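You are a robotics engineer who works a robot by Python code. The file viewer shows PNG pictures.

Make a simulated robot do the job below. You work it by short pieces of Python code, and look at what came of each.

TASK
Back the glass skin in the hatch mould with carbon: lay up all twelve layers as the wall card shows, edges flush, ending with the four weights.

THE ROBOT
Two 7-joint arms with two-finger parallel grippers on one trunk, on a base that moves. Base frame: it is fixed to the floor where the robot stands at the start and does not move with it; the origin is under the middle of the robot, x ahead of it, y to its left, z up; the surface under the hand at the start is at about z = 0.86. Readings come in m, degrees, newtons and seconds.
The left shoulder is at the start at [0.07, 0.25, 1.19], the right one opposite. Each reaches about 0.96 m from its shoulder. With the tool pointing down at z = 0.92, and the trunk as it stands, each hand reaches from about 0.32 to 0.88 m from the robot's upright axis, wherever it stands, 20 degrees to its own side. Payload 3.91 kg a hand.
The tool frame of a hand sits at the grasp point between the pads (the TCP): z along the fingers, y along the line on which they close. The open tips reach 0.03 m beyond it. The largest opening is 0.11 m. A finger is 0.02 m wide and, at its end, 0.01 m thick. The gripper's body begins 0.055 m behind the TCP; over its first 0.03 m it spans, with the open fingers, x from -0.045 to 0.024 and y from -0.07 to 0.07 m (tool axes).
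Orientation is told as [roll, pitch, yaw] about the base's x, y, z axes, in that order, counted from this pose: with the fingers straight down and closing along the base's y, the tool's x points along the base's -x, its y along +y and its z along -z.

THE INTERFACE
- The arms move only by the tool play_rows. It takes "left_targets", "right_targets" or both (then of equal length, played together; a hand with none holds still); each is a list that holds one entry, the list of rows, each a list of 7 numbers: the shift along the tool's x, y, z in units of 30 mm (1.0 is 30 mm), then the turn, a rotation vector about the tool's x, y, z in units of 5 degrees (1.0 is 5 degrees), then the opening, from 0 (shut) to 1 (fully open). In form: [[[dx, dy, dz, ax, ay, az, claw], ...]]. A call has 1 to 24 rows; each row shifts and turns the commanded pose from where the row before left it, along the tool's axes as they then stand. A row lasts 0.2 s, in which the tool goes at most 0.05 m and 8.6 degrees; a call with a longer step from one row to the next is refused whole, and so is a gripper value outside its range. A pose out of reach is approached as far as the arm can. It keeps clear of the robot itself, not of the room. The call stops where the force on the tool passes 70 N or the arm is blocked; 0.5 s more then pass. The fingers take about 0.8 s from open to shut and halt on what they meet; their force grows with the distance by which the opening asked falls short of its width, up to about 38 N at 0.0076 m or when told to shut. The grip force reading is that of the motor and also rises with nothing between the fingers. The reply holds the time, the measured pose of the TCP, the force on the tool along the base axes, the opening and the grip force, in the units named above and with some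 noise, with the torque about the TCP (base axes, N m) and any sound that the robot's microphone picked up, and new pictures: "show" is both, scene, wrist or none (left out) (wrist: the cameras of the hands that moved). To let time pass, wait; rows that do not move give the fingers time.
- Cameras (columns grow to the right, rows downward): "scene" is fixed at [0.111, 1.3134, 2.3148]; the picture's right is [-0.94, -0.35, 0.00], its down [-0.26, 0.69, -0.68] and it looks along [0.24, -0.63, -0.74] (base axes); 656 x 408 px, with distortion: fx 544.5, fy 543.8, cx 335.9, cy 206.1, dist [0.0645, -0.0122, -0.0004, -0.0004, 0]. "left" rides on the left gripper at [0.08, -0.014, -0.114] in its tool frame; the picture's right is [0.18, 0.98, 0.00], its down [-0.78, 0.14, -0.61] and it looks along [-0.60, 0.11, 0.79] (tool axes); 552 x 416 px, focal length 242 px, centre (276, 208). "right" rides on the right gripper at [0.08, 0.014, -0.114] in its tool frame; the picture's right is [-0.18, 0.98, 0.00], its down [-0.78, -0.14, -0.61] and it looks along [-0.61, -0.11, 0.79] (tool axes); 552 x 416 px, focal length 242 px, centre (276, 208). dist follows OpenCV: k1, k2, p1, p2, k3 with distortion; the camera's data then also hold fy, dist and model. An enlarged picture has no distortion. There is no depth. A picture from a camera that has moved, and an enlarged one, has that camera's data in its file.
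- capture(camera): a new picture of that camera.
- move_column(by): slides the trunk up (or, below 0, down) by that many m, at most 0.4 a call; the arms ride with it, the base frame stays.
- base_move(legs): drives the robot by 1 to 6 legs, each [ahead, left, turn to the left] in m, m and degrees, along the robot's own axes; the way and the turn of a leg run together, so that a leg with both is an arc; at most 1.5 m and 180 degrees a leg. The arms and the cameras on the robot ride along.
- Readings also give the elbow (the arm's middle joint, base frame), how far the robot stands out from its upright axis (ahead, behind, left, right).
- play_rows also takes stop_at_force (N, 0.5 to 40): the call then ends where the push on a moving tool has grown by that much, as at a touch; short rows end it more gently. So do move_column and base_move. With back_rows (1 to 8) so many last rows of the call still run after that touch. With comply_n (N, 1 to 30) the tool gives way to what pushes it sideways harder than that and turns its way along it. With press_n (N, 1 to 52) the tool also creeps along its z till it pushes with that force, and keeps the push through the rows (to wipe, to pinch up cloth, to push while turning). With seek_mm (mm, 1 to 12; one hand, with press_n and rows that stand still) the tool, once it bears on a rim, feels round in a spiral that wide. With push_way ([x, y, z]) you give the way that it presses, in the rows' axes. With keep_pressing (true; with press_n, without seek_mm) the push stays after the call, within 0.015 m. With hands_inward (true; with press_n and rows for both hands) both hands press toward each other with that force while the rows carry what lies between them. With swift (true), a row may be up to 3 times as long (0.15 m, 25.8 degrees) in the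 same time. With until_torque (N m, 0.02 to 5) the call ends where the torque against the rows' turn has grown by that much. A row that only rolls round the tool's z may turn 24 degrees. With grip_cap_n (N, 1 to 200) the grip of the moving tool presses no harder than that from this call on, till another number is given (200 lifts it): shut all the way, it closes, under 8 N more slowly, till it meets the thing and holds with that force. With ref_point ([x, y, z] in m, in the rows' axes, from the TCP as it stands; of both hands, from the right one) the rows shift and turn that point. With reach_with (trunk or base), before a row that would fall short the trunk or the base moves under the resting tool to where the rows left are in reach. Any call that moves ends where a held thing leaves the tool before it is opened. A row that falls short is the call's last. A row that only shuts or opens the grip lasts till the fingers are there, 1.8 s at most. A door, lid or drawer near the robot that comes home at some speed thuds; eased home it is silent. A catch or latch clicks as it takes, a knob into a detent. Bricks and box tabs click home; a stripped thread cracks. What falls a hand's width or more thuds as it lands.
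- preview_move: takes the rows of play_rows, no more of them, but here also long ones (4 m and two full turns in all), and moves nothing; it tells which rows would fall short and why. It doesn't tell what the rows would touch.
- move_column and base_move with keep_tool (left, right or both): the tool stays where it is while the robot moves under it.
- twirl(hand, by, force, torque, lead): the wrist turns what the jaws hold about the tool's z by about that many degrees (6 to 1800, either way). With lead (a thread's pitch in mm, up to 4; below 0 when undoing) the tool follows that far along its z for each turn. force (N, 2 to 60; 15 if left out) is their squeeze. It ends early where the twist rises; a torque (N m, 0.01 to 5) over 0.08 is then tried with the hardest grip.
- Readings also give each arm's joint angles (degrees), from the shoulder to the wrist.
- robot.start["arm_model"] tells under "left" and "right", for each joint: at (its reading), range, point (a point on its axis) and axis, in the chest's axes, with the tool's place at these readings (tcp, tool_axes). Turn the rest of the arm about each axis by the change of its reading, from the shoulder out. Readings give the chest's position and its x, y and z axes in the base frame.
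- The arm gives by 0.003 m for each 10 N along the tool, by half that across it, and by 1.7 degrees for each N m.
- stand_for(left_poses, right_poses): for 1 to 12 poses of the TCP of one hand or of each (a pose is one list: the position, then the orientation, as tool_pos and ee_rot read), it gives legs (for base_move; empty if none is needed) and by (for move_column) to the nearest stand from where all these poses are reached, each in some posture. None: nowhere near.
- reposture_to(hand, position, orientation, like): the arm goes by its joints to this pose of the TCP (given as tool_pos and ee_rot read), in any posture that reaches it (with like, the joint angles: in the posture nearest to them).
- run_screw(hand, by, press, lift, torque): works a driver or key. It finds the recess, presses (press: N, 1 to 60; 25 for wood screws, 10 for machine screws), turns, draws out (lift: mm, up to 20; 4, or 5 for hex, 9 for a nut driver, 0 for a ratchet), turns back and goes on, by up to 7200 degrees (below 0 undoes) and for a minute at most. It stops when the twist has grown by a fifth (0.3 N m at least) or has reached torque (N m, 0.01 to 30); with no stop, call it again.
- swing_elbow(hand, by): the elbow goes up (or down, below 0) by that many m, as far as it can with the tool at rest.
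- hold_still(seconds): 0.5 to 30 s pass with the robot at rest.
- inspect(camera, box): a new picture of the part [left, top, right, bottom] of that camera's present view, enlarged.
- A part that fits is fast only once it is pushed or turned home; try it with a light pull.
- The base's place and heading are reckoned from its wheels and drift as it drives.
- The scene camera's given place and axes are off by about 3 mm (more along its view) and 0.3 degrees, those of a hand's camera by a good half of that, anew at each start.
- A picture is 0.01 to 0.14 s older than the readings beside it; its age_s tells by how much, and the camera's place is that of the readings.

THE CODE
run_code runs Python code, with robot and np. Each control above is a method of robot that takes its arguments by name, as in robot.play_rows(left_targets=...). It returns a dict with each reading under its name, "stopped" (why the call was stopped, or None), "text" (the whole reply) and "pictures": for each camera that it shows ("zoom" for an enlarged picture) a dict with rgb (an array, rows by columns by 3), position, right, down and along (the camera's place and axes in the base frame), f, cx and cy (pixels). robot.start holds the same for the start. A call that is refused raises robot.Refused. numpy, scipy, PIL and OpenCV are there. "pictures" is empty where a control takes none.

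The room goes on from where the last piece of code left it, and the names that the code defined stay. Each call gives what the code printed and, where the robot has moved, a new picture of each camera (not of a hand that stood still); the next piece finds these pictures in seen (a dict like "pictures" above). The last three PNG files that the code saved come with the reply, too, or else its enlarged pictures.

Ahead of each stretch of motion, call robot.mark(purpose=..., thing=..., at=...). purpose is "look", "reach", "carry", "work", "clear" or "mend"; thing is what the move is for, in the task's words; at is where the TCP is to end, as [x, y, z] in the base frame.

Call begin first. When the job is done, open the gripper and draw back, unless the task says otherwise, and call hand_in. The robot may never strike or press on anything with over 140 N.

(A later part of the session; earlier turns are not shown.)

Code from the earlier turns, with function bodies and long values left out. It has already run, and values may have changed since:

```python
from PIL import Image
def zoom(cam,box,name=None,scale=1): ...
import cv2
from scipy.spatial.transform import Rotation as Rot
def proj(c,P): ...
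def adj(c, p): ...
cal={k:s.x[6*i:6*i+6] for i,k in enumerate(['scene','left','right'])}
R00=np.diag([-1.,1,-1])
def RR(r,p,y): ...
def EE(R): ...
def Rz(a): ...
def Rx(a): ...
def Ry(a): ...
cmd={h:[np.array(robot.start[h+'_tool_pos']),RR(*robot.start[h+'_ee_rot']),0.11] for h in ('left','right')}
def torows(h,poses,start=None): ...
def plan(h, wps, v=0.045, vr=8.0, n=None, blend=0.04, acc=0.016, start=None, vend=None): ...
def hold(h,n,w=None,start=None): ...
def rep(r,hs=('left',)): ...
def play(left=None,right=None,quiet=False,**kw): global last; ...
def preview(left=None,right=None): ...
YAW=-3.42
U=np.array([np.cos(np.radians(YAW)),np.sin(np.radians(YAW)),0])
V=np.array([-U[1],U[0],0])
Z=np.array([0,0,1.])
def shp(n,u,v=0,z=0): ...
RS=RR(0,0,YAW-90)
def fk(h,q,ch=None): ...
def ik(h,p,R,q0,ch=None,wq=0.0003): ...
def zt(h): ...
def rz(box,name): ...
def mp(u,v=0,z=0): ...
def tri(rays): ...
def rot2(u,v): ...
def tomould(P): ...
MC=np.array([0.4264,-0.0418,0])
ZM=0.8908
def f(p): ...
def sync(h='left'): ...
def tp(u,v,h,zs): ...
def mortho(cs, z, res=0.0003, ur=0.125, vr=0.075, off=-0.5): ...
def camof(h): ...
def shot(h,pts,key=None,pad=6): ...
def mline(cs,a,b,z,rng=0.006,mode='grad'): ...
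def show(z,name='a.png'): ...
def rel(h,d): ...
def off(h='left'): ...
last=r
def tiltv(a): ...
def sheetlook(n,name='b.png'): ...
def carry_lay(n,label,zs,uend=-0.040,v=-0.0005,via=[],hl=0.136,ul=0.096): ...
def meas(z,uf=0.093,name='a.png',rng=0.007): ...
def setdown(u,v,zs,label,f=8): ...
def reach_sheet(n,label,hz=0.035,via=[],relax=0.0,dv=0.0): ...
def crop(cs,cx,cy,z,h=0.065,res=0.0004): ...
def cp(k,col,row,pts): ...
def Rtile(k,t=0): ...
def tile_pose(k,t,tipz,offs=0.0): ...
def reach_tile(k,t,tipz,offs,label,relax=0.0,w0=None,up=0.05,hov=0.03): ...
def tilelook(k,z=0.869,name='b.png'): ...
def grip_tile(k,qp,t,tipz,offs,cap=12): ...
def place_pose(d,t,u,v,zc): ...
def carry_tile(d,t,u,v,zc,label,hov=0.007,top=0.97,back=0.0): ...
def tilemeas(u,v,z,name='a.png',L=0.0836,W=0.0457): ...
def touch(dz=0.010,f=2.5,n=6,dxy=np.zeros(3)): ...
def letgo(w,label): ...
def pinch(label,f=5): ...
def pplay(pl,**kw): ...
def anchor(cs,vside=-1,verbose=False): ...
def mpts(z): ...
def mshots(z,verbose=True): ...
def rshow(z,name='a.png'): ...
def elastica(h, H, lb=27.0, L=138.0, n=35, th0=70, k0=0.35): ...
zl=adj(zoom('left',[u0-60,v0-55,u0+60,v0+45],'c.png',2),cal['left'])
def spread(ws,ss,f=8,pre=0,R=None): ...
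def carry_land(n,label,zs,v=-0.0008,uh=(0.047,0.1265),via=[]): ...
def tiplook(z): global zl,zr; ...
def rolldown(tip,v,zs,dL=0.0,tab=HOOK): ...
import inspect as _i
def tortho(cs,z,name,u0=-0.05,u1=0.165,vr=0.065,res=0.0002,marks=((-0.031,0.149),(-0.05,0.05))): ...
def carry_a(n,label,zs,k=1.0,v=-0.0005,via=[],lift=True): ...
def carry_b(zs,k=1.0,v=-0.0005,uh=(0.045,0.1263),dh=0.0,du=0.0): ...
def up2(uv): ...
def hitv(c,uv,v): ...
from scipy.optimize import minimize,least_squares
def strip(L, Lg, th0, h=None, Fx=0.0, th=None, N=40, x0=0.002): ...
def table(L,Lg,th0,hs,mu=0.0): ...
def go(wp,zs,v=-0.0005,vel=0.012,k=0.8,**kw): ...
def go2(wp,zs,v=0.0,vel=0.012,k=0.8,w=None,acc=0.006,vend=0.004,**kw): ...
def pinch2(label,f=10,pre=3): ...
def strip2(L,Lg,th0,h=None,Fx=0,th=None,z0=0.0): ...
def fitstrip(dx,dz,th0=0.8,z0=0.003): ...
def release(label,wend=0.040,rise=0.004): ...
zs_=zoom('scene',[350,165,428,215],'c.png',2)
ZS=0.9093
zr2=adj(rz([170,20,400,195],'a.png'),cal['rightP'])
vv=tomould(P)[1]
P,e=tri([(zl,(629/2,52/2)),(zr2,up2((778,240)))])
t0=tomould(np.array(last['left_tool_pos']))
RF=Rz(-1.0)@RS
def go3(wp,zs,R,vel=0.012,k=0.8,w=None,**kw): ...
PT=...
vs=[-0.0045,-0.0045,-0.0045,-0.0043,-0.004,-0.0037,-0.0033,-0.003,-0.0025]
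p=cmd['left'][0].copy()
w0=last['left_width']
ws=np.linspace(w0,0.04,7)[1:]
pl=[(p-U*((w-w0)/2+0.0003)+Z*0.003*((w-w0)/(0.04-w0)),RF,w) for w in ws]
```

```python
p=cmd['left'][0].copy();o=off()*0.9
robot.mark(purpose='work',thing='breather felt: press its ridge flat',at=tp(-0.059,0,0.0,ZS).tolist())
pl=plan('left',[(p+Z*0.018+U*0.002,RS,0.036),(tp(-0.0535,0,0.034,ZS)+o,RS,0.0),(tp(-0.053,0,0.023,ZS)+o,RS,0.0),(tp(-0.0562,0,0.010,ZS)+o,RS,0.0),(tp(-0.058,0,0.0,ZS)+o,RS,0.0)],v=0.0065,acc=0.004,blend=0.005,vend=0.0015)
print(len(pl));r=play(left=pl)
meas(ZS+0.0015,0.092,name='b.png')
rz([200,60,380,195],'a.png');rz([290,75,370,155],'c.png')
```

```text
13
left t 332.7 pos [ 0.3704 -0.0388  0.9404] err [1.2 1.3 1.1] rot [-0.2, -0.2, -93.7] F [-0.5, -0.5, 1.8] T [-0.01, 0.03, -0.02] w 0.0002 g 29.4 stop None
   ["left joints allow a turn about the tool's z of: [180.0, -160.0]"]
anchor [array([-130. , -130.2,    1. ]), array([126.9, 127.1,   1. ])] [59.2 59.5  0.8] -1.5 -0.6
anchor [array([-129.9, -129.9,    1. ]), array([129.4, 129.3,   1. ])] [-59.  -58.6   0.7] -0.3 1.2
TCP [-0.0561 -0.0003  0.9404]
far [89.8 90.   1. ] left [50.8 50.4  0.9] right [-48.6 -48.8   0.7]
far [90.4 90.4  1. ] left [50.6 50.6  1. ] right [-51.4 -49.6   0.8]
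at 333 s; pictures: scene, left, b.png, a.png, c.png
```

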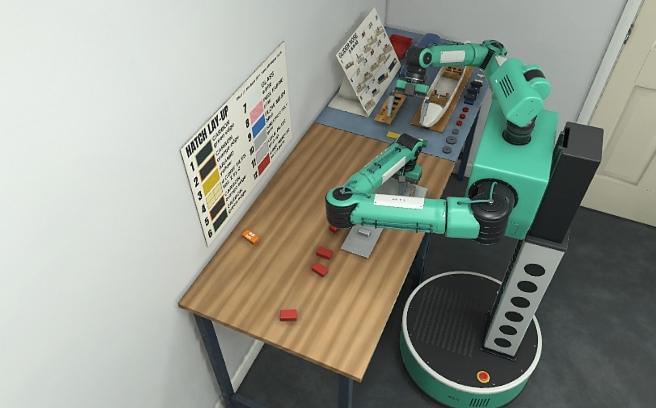

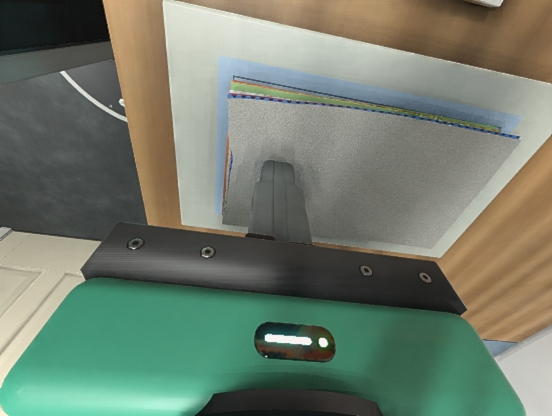

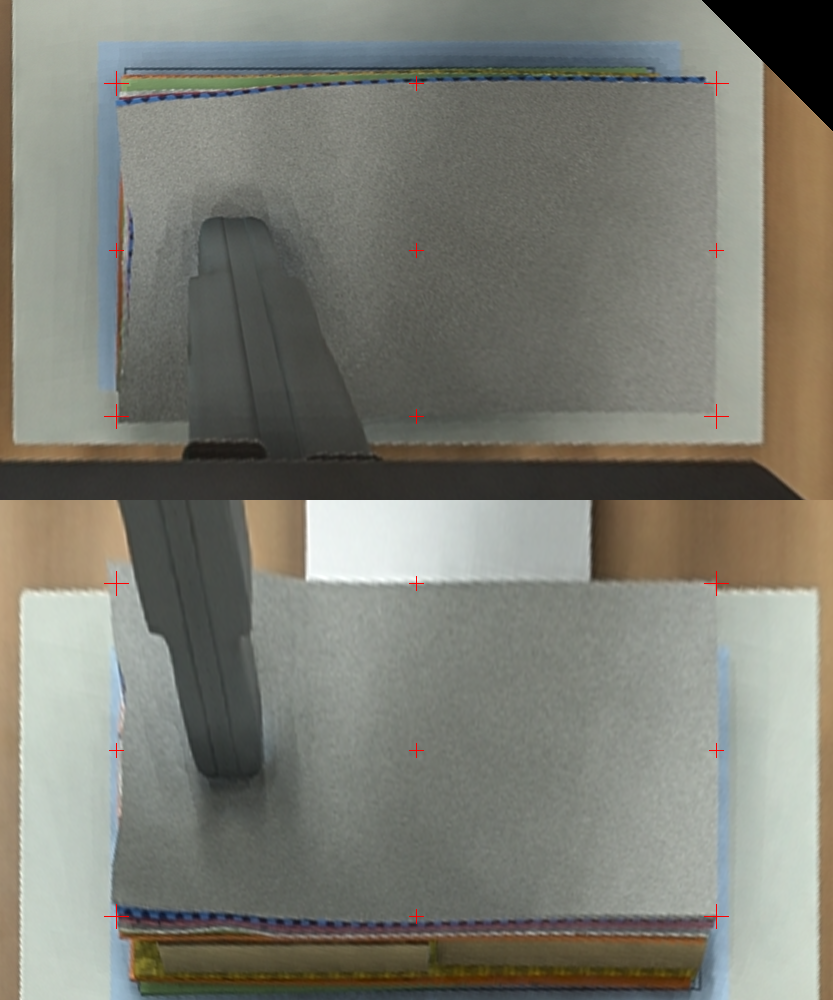

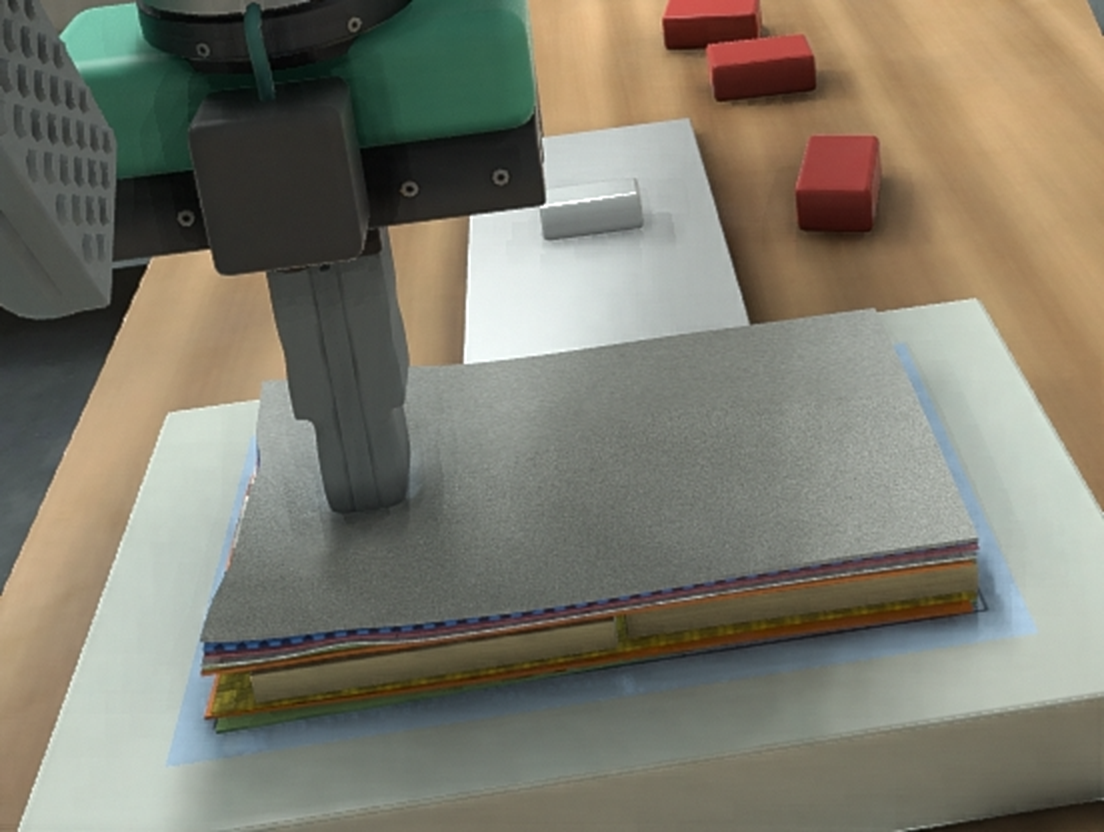

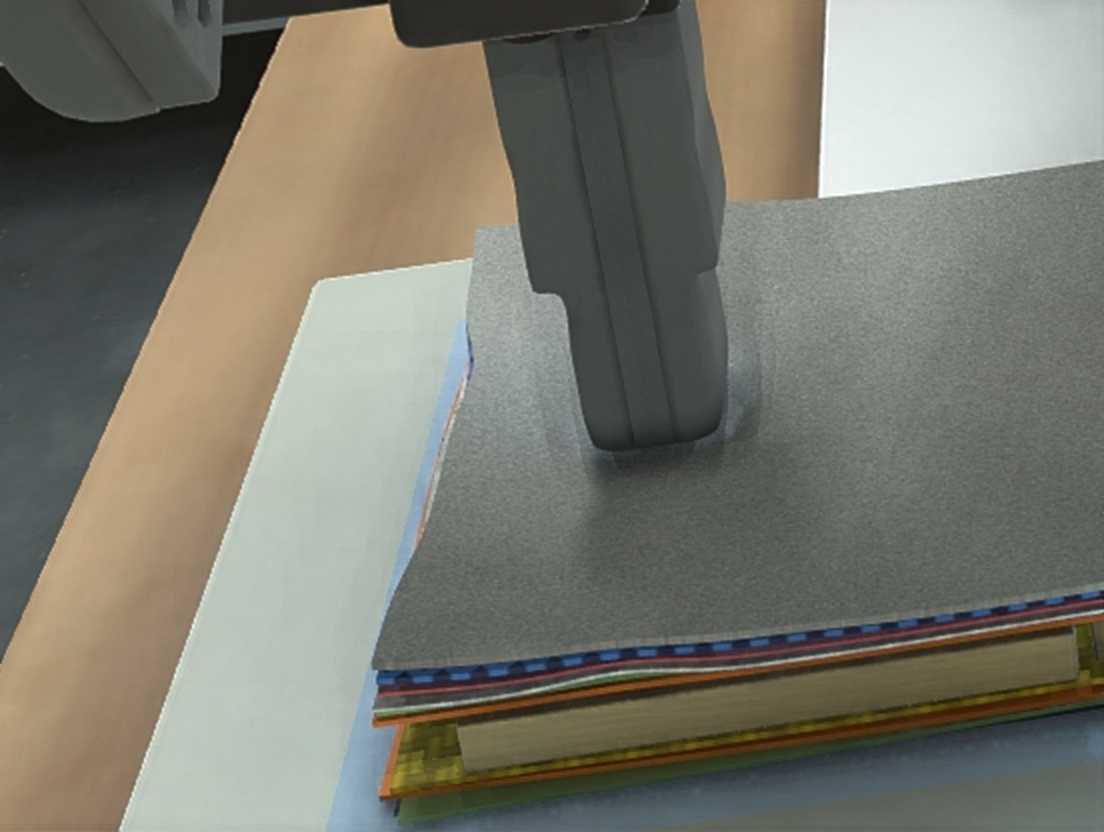

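```python
def sideview(name,v=-0.0495,z0=0.885,z1=0.925,res=0.00016):
    l,r_=None,anchor(shot('right',mpts(0.90),'rightP'),-1,True)
    pos=r_[0]['position']
    cs=[]
    for uc in (-0.065,0,0.065):
        c=shot('right',[mp(uc+a,v,z) for a in (-0.038,0.038) for z in (z0,z1)],'rightP',pad=2)[0];c['position']=pos;cs.append(c)
    us=np.arange(-0.1+res/2,0.1,res);zs=np.arange(z1-res/2,z0,-res)
    A,B=np.meshgrid(us,zs);P=MC+A[...,None]*U+v*V+B[...,None]*Z
    out=np.zeros(A.shape+(3,),np.uint8);best=np.zeros(A.shape)
    for c in cs:
        uv,zz=proj(c,P);h,w=c['rgb'].shape[:2];u=uv[...,0]-0.5;vv=uv[...,1]-0.5
        m=np.minimum(np.minimum(u,w-1-u),np.minimum(vv,h-1-vv))
        im=cv2.remap(np.ascontiguousarray(c['rgb']),u.astype(np.float32),vv.astype(np.float32),cv2.INTER_CUBIC);s=m>best;out[s]=im[s];best[s]=m[s]
    out=np.ascontiguousarray(cv2.resize(out,None,fx=1,fy=2))
    for u in range(-90,91,10):
        x=int((u/1000+0.1)/res);cv2.line(out,(x,out.shape[0]-22),(x,out.shape[0]),(255,0,0),1);cv2.putText(out,str(u),(x+2,out.shape[0]-4),0,0.4,(255,0,0))
    for u in (-90,0,90):
        x=int((u/1000+0.1)/res);cv2.line(out,(x,0),(x,out.shape[0]),(255,0,0),1)
    Image.fromarray(out).save(name)
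sideview('a.png')
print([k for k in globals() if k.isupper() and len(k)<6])
for k in ('TL','TILE','TS','TH','TP'):
    if k in globals(): print(k,globals()[k])
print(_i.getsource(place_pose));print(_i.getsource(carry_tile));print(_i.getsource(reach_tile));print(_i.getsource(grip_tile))
```

```text
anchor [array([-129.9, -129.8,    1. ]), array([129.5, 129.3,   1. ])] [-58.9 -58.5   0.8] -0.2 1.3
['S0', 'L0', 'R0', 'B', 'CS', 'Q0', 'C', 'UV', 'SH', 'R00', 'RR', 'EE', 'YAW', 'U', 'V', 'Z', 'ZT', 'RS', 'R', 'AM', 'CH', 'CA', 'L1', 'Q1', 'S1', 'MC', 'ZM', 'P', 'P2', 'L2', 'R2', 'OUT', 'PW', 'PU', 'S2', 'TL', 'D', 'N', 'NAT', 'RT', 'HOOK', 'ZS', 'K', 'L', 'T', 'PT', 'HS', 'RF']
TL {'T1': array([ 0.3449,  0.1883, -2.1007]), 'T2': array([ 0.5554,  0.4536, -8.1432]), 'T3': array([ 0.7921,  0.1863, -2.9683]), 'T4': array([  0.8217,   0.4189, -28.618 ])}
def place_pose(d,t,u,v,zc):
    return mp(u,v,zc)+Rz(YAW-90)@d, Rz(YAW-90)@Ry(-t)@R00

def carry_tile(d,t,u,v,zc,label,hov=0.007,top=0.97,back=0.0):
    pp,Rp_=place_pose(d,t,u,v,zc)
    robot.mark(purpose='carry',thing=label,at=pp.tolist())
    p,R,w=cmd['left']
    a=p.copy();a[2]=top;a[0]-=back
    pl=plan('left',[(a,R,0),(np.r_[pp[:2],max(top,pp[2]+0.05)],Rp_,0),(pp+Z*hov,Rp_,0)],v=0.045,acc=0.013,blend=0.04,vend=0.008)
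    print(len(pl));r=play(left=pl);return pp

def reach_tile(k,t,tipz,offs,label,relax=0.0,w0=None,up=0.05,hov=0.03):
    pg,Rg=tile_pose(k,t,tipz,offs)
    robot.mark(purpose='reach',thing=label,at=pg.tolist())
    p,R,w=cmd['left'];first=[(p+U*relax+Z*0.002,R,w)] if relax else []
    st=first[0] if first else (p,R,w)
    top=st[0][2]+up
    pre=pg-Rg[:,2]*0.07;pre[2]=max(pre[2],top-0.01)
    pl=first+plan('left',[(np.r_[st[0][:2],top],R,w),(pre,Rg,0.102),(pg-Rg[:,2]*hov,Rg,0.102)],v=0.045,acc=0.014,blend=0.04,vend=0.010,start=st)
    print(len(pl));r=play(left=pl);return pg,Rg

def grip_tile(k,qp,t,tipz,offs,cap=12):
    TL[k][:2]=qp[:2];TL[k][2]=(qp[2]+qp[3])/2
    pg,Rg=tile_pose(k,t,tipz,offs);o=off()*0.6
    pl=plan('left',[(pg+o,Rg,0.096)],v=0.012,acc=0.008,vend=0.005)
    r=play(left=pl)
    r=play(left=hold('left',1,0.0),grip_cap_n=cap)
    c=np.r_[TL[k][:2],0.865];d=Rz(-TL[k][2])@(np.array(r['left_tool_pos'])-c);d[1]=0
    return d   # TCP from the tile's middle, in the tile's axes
at 333 s; pictures: a.png
```

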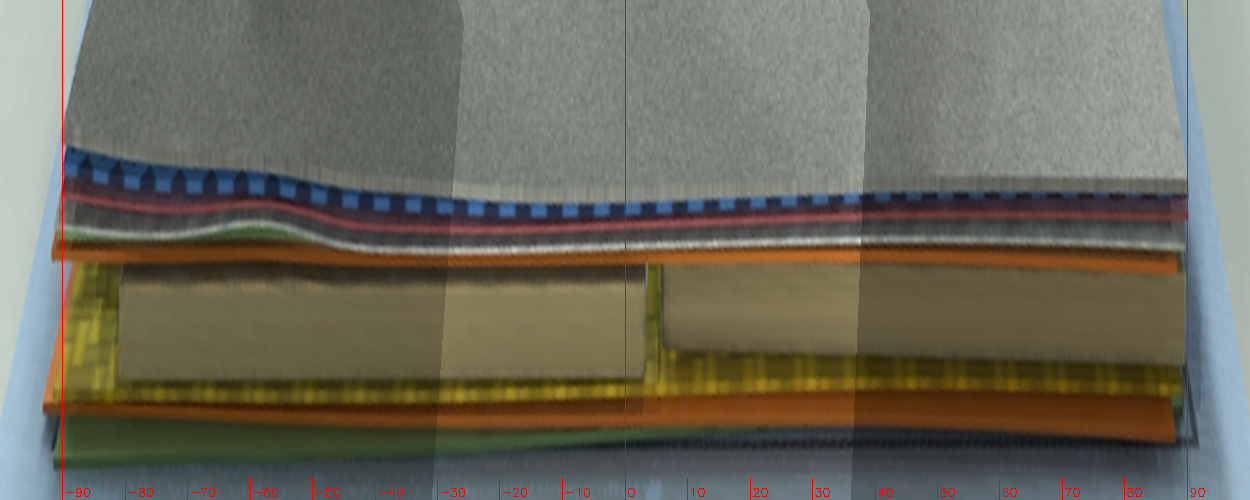

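```python
print(cal.keys())
c=adj(zs_,cal['scene']) if 'scene' in cal else zs_
def fitshift(c,pts,uvs):
    def res(q):
        d=dict(c);d['position']=c['position']+q[0]*c['right']+q[1]*c['down']+q[2]*c['along'];return (proj(d,np.array(pts))[0]-np.array(uvs)).ravel()
    r=least_squares(res,[0,0,0],x_scale=0.01);d=dict(c);q=r.x;d['position']=c['position']+q[0]*c['right']+q[1]*c['down']+q[2]*c['along'];print(np.round(q*1000,1),np.round(r.fun,1));return d
cS=fitshift(c,[mp(0.1,0.06,ZM),mp(-0.1,0.06,ZM),mp(-0.1,-0.06,ZM),mp(0.1,-0.06,ZM)],np.array([(108,497),(967,768),(1140,404),(308,155)])/2)
def side1(c,v,name,z0=0.885,z1=0.925,res=0.00016):
    us=np.arange(-0.1+res/2,0.1,res);zs=np.arange(z1-res/2,z0,-res)
    A,B=np.meshgrid(us,zs);P=MC+A[...,None]*U+v*V+B[...,None]*Z
    uv,_=proj(c,P);out=cv2.remap(np.ascontiguousarray(c['rgb']),(uv[...,0]-0.5).astype(np.float32),(uv[...,1]-0.5).astype(np.float32),cv2.INTER_CUBIC)
    out=np.ascontiguousarray(cv2.resize(out,None,fx=1,fy=2))
    for u in range(-90,91,10):
        x=int((u/1000+0.1)/res);cv2.line(out,(x,out.shape[0]-22),(x,out.shape[0]),(255,0,0),1);cv2.putText(out,str(u),(x+2,out.shape[0]-4),0,0.4,(255,0,0))
    for u in (-90,0,90):
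        x=int((u/1000+0.1)/res);cv2.line(out,(x,0),(x,out.shape[0]),(255,0,0),1)
    Image.fromarray(out).save(name)
side1(cS,0.049,'a.png')
```

```text
dict_keys(['scene', 'left', 'right', 'rightP'])
[-1.5  1.1 -9.6] [ 0.2  0.  -0.4  0.3 -0.   0.6  0.2 -0.9]
at 333 s; pictures: a.png
```

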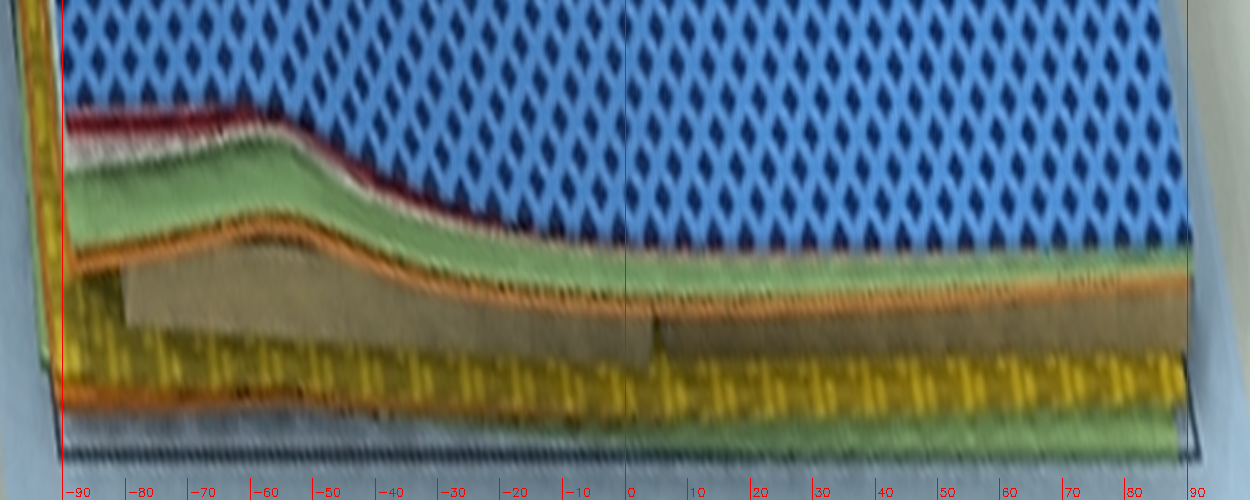

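```python
RP=Rz(YAW)@R00
print(np.round(Rot.from_matrix(RP@RS.T).as_rotvec(degrees=True),2))
p=cmd['left'][0].copy()
robot.mark(purpose='mend',thing='core tiles: centre them between the edges',at=mp(0.094,0,0.9275).tolist())
first=[(p+Z*0.002+U*0.0005,RS,0.0)]
pl=first+plan('left',[(p+Z*0.032+U*0.001,RS,0.006),(mp(0.112,0,0.968),RP,0.04),(mp(0.112,0,0.936),RP,0.04)],v=0.022,vr=8.0,acc=0.009,blend=0.015,vend=0.005,start=first[0])
print(len(pl));preview(left=pl[:24])
```

```text
[ 0.  0. 90.]
19
every row is in reach
at 333 s; pictures: scene
```

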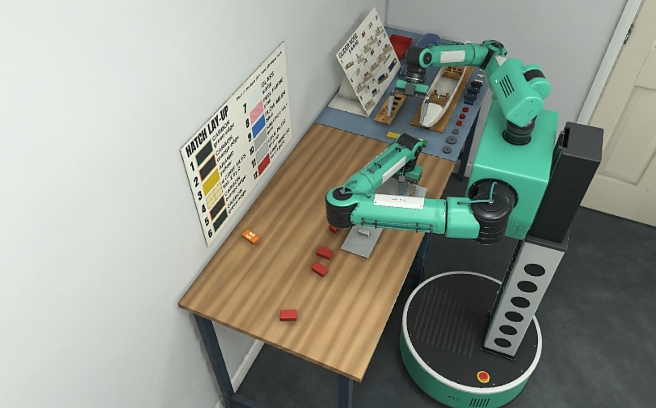

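```python
r=play(left=pl);print('TCP',tomould(np.array(last['left_tool_pos'])))
zz=adj(rz([185,85,255,140],'a.png'),cal['rightP']);r_=anchor(shot('right',mpts(0.90),'rightP'),-1,True);zz['position']=r_[0]['position']
zoom('left',[130,60,420,260],'b.png',2)
```

```text
left t 337.0 pos [ 0.5394 -0.0474  0.9362] err [1.2 1.1 0.2] rot [-0.2, 0.3, -3.4] F [0.0, 0.2, -0.2] T [-0.03, -0.04, 0.02] w 0.0401 g 0.0 stop None
   ["left joints allow a turn about the tool's z of: [250.0, -90.0]"]
TCP [0.1131 0.0012 0.9362]
anchor [array([-130. , -129.9,    1. ]), array([129.7, 130. ,   0.5])] [-58.5 -58.5   0.7] 0.1 1.5
at 337 s; pictures: scene, left, a.png, b.png
```

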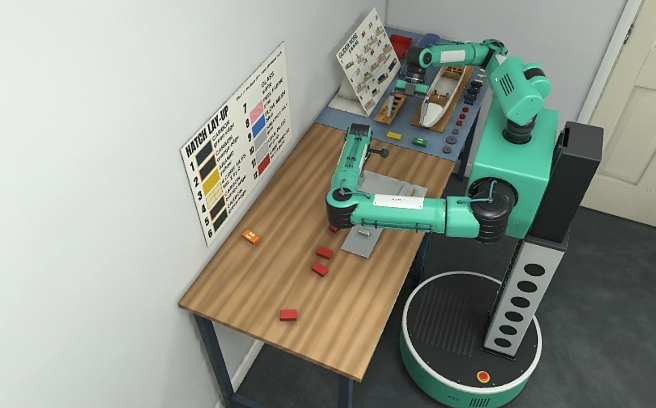

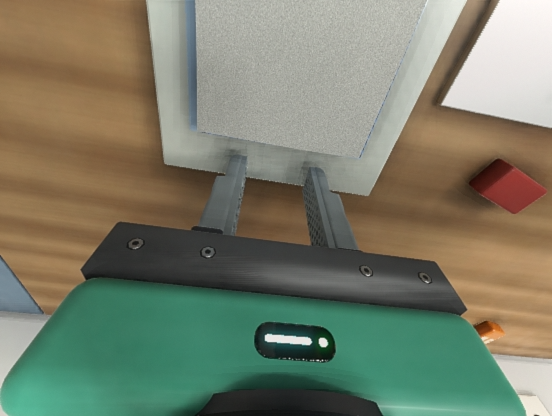

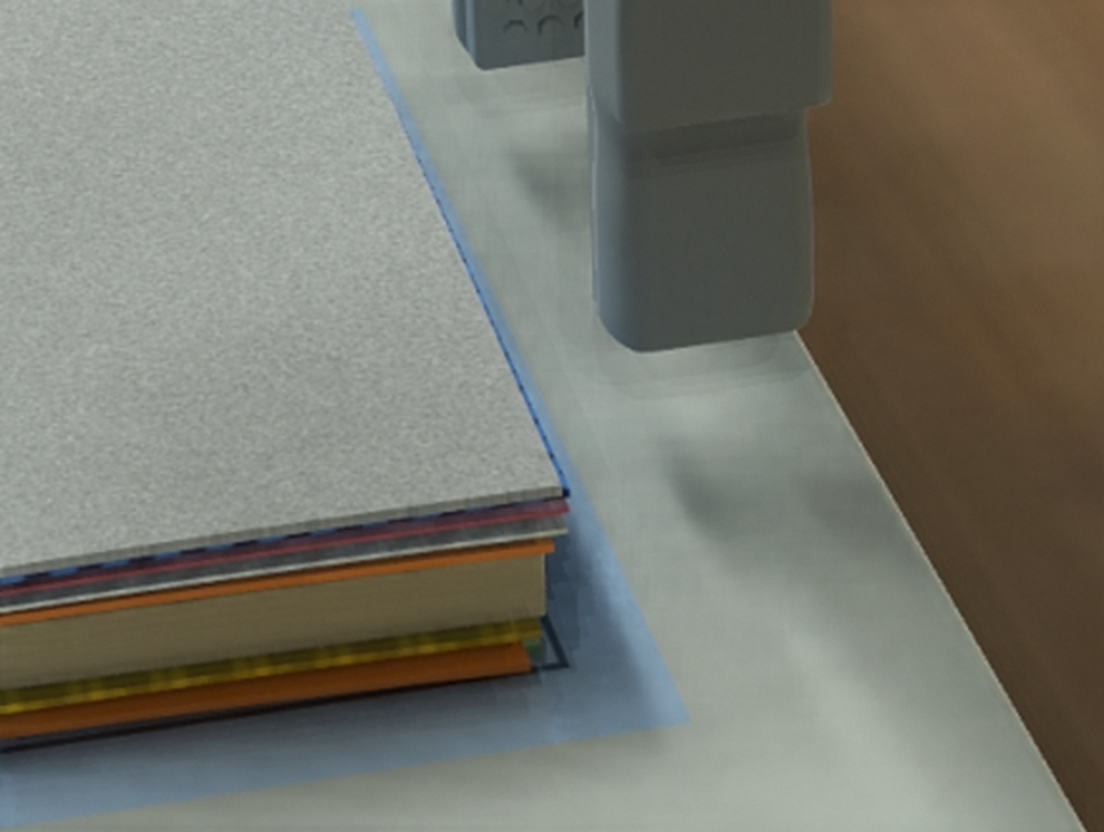

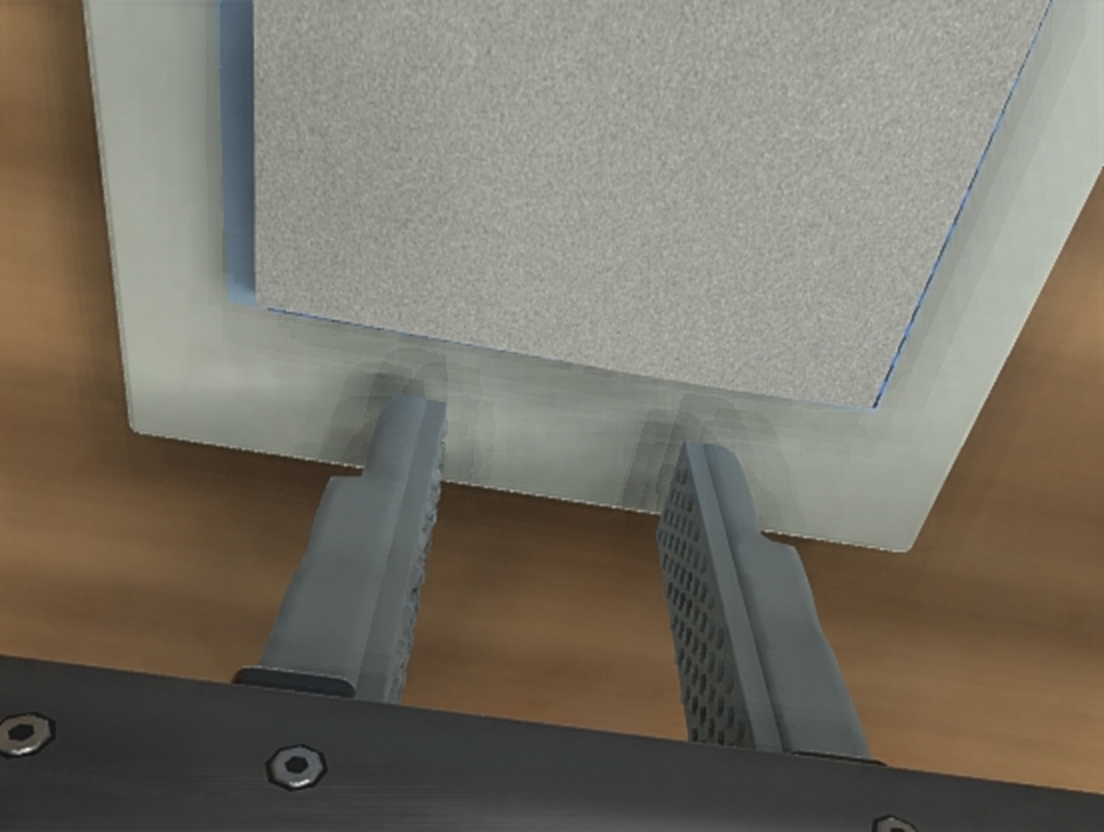

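```python
for uv,v in [((596,290),-0.0195),((590,150),-0.0195),((640,350),-0.029),((805,327),-0.029),((482,70),0.0212),((468,20),0.0212),((546,600),-0.0495),((568,530),-0.052)]: print(uv,tomould(hitv(zz,up2(uv),v)))
```

```text
(596, 290) [ 0.1046 -0.0195  0.9077]
(590, 150) [ 0.1045 -0.0195  0.9246]
(640, 350) [ 0.106  -0.029   0.9074]
(805, 327) [ 0.1231 -0.029   0.9072]
(482, 70) [0.1046 0.0212 0.9068]
(468, 20) [0.1033 0.0212 0.9137]
(546, 600) [ 0.0896 -0.0495  0.8974]
(568, 530) [ 0.0913 -0.052   0.9074]
at 337 s; pictures: none, as the robot has not moved
```

```python
o=off()
pl=plan('left',[(mp(0.107,0,0.9268)+o,RP,0.04),(mp(0.096,0,0.9268)+o,RP,0.04)],v=0.005,acc=0.003,blend=0.004,vend=0.0012)
r=play(left=pl);print(len(pl),'TCP',tomould(np.array(last['left_tool_pos'])))
sideview('a.png');rz([185,85,255,140],'b.png');rz([200,60,380,195],'c.png')
```

```text
left t 338.8 pos [ 0.5201 -0.047   0.9256] err [-0.9  1.6 -1. ] rot [-0.2, 0.2, -3.4] F [1.1, -0.3, 0.6] T [0.03, -0.03, -0.02] w 0.0401 g 0.0 stop None
   ["left joints allow a turn about the tool's z of: [250.0, -90.0]"]
8 TCP [0.0938 0.0004 0.9256]
anchor [array([-129.8, -129.7,    1. ]), array([129.7, 130. ,   0.8])] [-58.6 -58.6   0.7] 0.0 1.4
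at 339 s; pictures: scene, left, a.png, b.png, c.png
```

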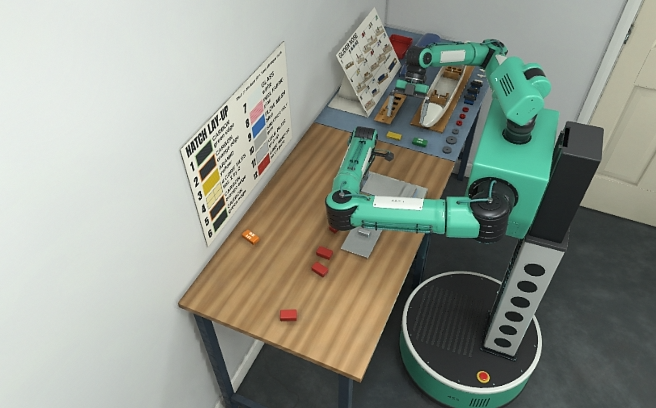

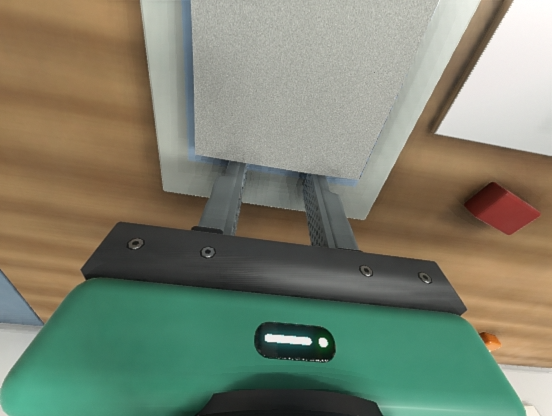

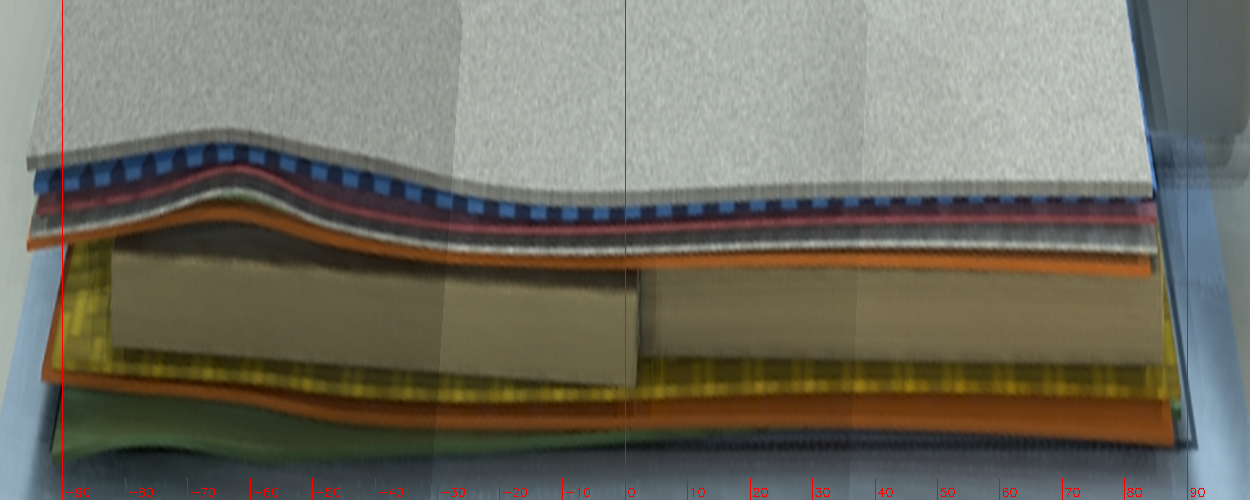

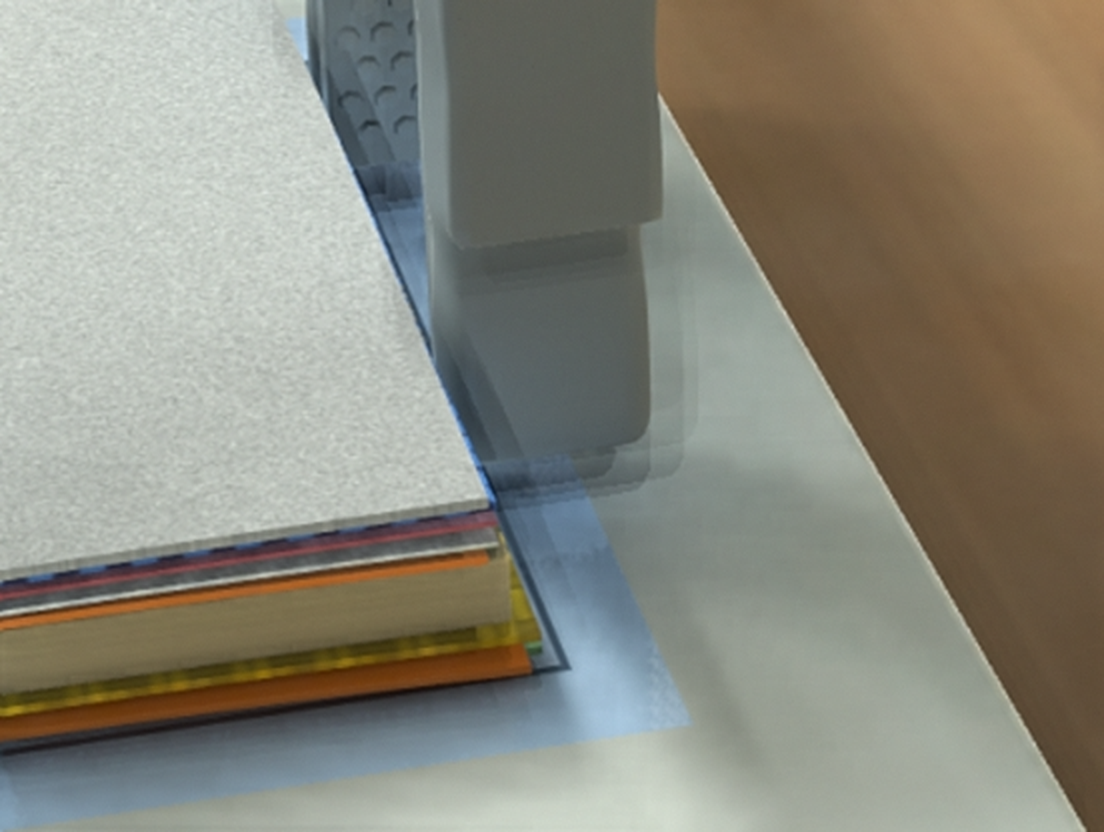

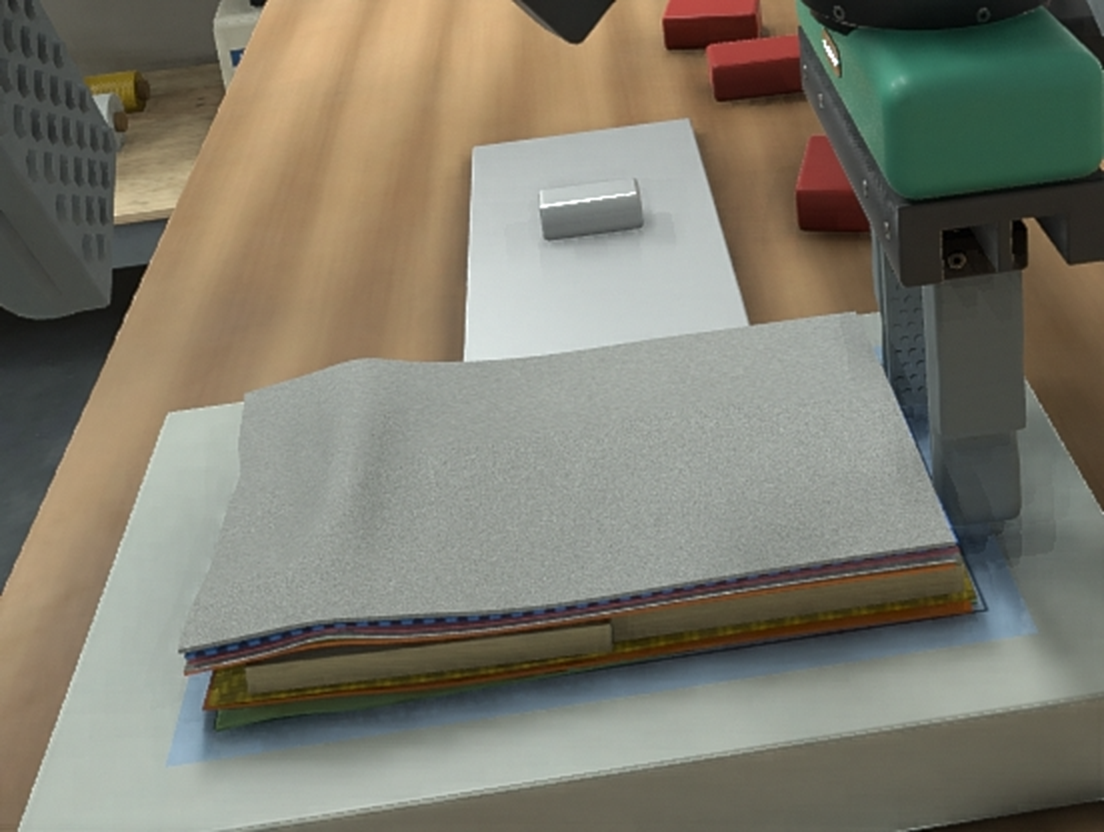

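```python
p=cmd['left'][0].copy()
pl=[(p-U*s+Z*dz,RP,0.04) for s,dz in ((0.001,0.0002),(0.0022,0.0004),(0.003,0.0005),(0.003,0.0005))]
r=play(left=pl);print('TCP',tomould(np.array(last['left_tool_pos'])))
sideview('a.png');rz([200,60,380,195],'c.png')
```

```text
left t 339.7 pos [ 0.5174 -0.0461  0.9264] err [-0.6  2.3 -0.7] rot [-0.2, 0.2, -3.4] F [0.3, 0.5, 0.6] T [0.02, -0.01, 0.04] w 0.0401 g 0.0 stop None
   ["left joints allow a turn about the tool's z of: [250.0, -90.0]"]
TCP [0.0911 0.0011 0.9264]
anchor [array([-130. , -129.9,    1. ]), array([129.7, 129.9,   0.8])] [-58.2 -58.6   0.8] -0.1 1.6
at 340 s; pictures: scene, left, a.png, c.png
```

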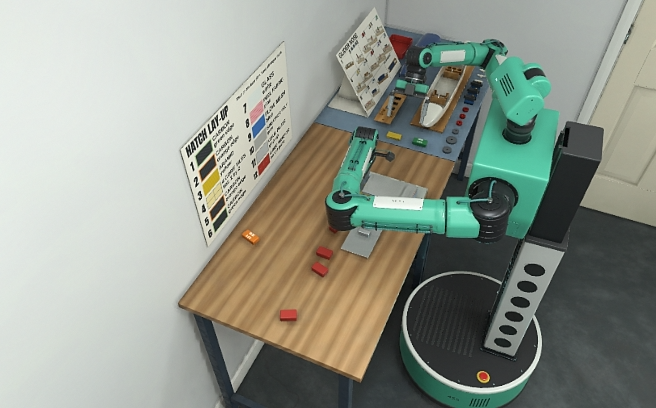

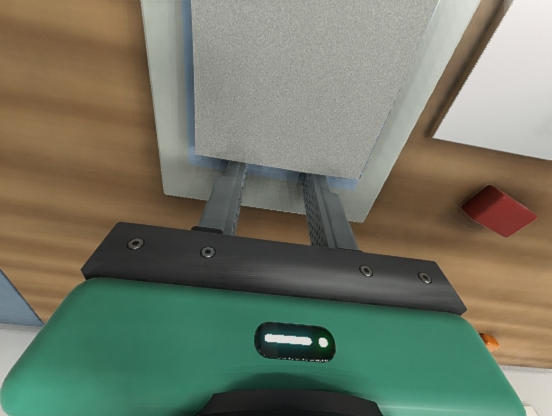

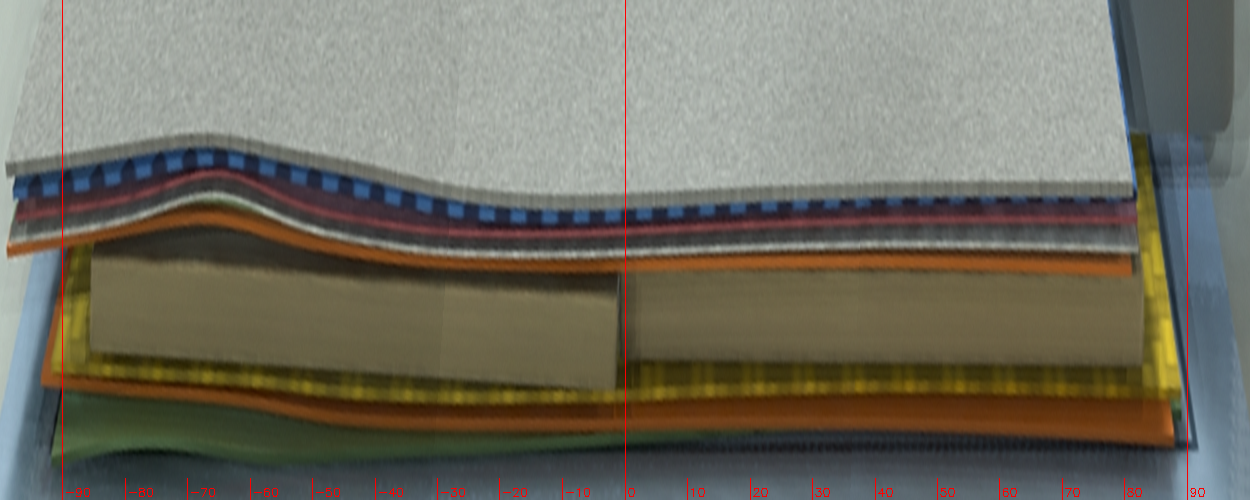

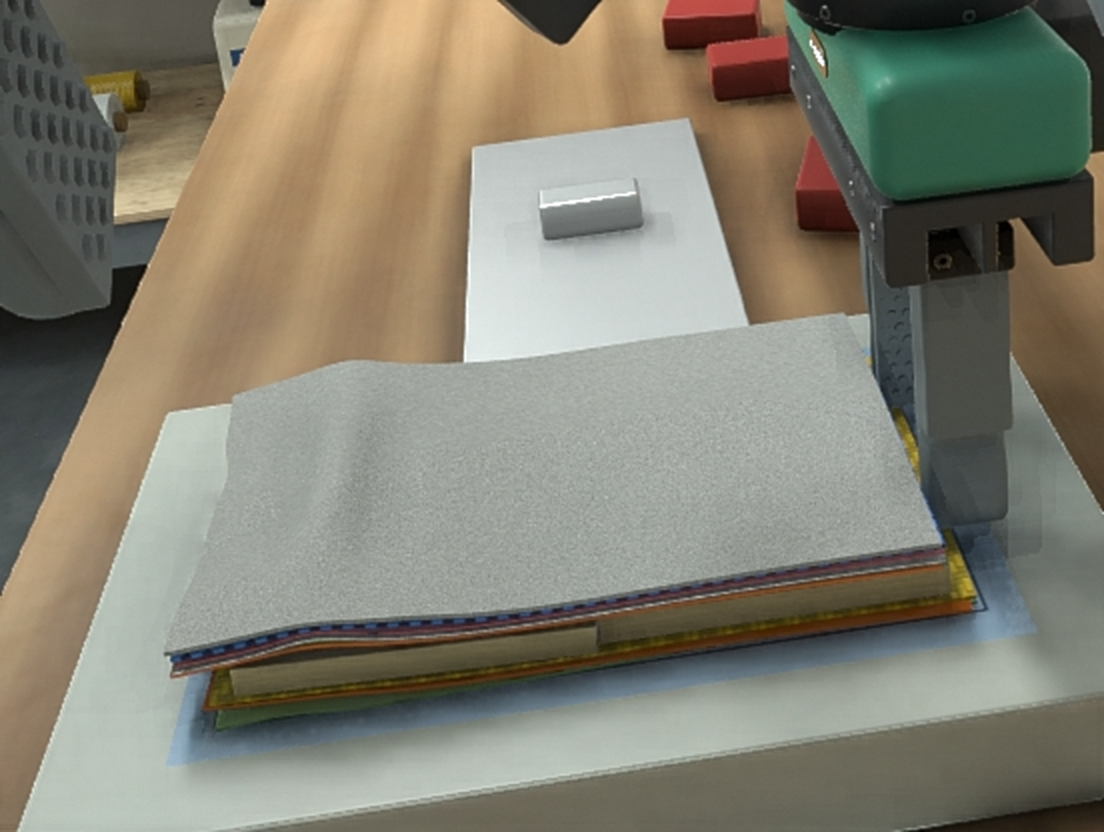

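```python
p=cmd['left'][0].copy();o=off()*0.7
robot.mark(purpose='mend',thing='plies 5-10: draw forward flush',at=mp(0.063,0,0.9395).tolist())
pl=plan('left',[(p+U*0.005+Z*0.001,RP,0.04),(p+U*0.005+Z*0.026,RP,0.04),(mp(0.055,0,0.953)+o,RP,0.04),(mp(0.055,0,0.9425)+o,RP,0.04)],v=0.012,acc=0.005,blend=0.008,vend=0.003)
r=play(left=pl);print(len(pl),'TCP',tomould(np.array(last['left_tool_pos'])))
p=cmd['left'][0].copy()
pl=[(p,RP,0.04)]*3+[(p+U*s,RP,0.04) for s in (0.001,0.0025,0.004,0.005)]
r=pplay(pl,press_n=2);print('TCP',tomould(np.array(last['left_tool_pos'])))
sideview('a.png');rz([200,60,380,195],'c.png')
```

```text
left t 342.0 pos [ 0.4813 -0.0456  0.9434] err [-0.4  1.1  0.4] rot [-0.2, 0.3, -3.4] F [-0.8, -0.2, -0.4] T [0.03, 0.0, 0.02] w 0.0401 g 0.0 stop None
   ["left joints allow a turn about the tool's z of: [250.0, -90.0]"]
10 TCP [ 0.055  -0.0005  0.9434]
left t 343.7 pos [ 0.4849 -0.0469  0.9399] err [-1.8  0.1 -3.1] rot [-0.2, 0.3, -3.4] F [-0.3, 0.9, 1.6] T [-0.01, 0.02, -0.01] w 0.04 g 0.0 stop None
   ["left joints allow a turn about the tool's z of: [250.0, -90.0]"]
TCP [ 0.0587 -0.0016  0.9399]
anchor [array([-129.8, -129.7,    1. ]), array([129.8, 129.8,   1. ])] [-58.1 -59.    0.7] 0.0 1.5
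at 344 s; pictures: scene, left, a.png, c.png
```

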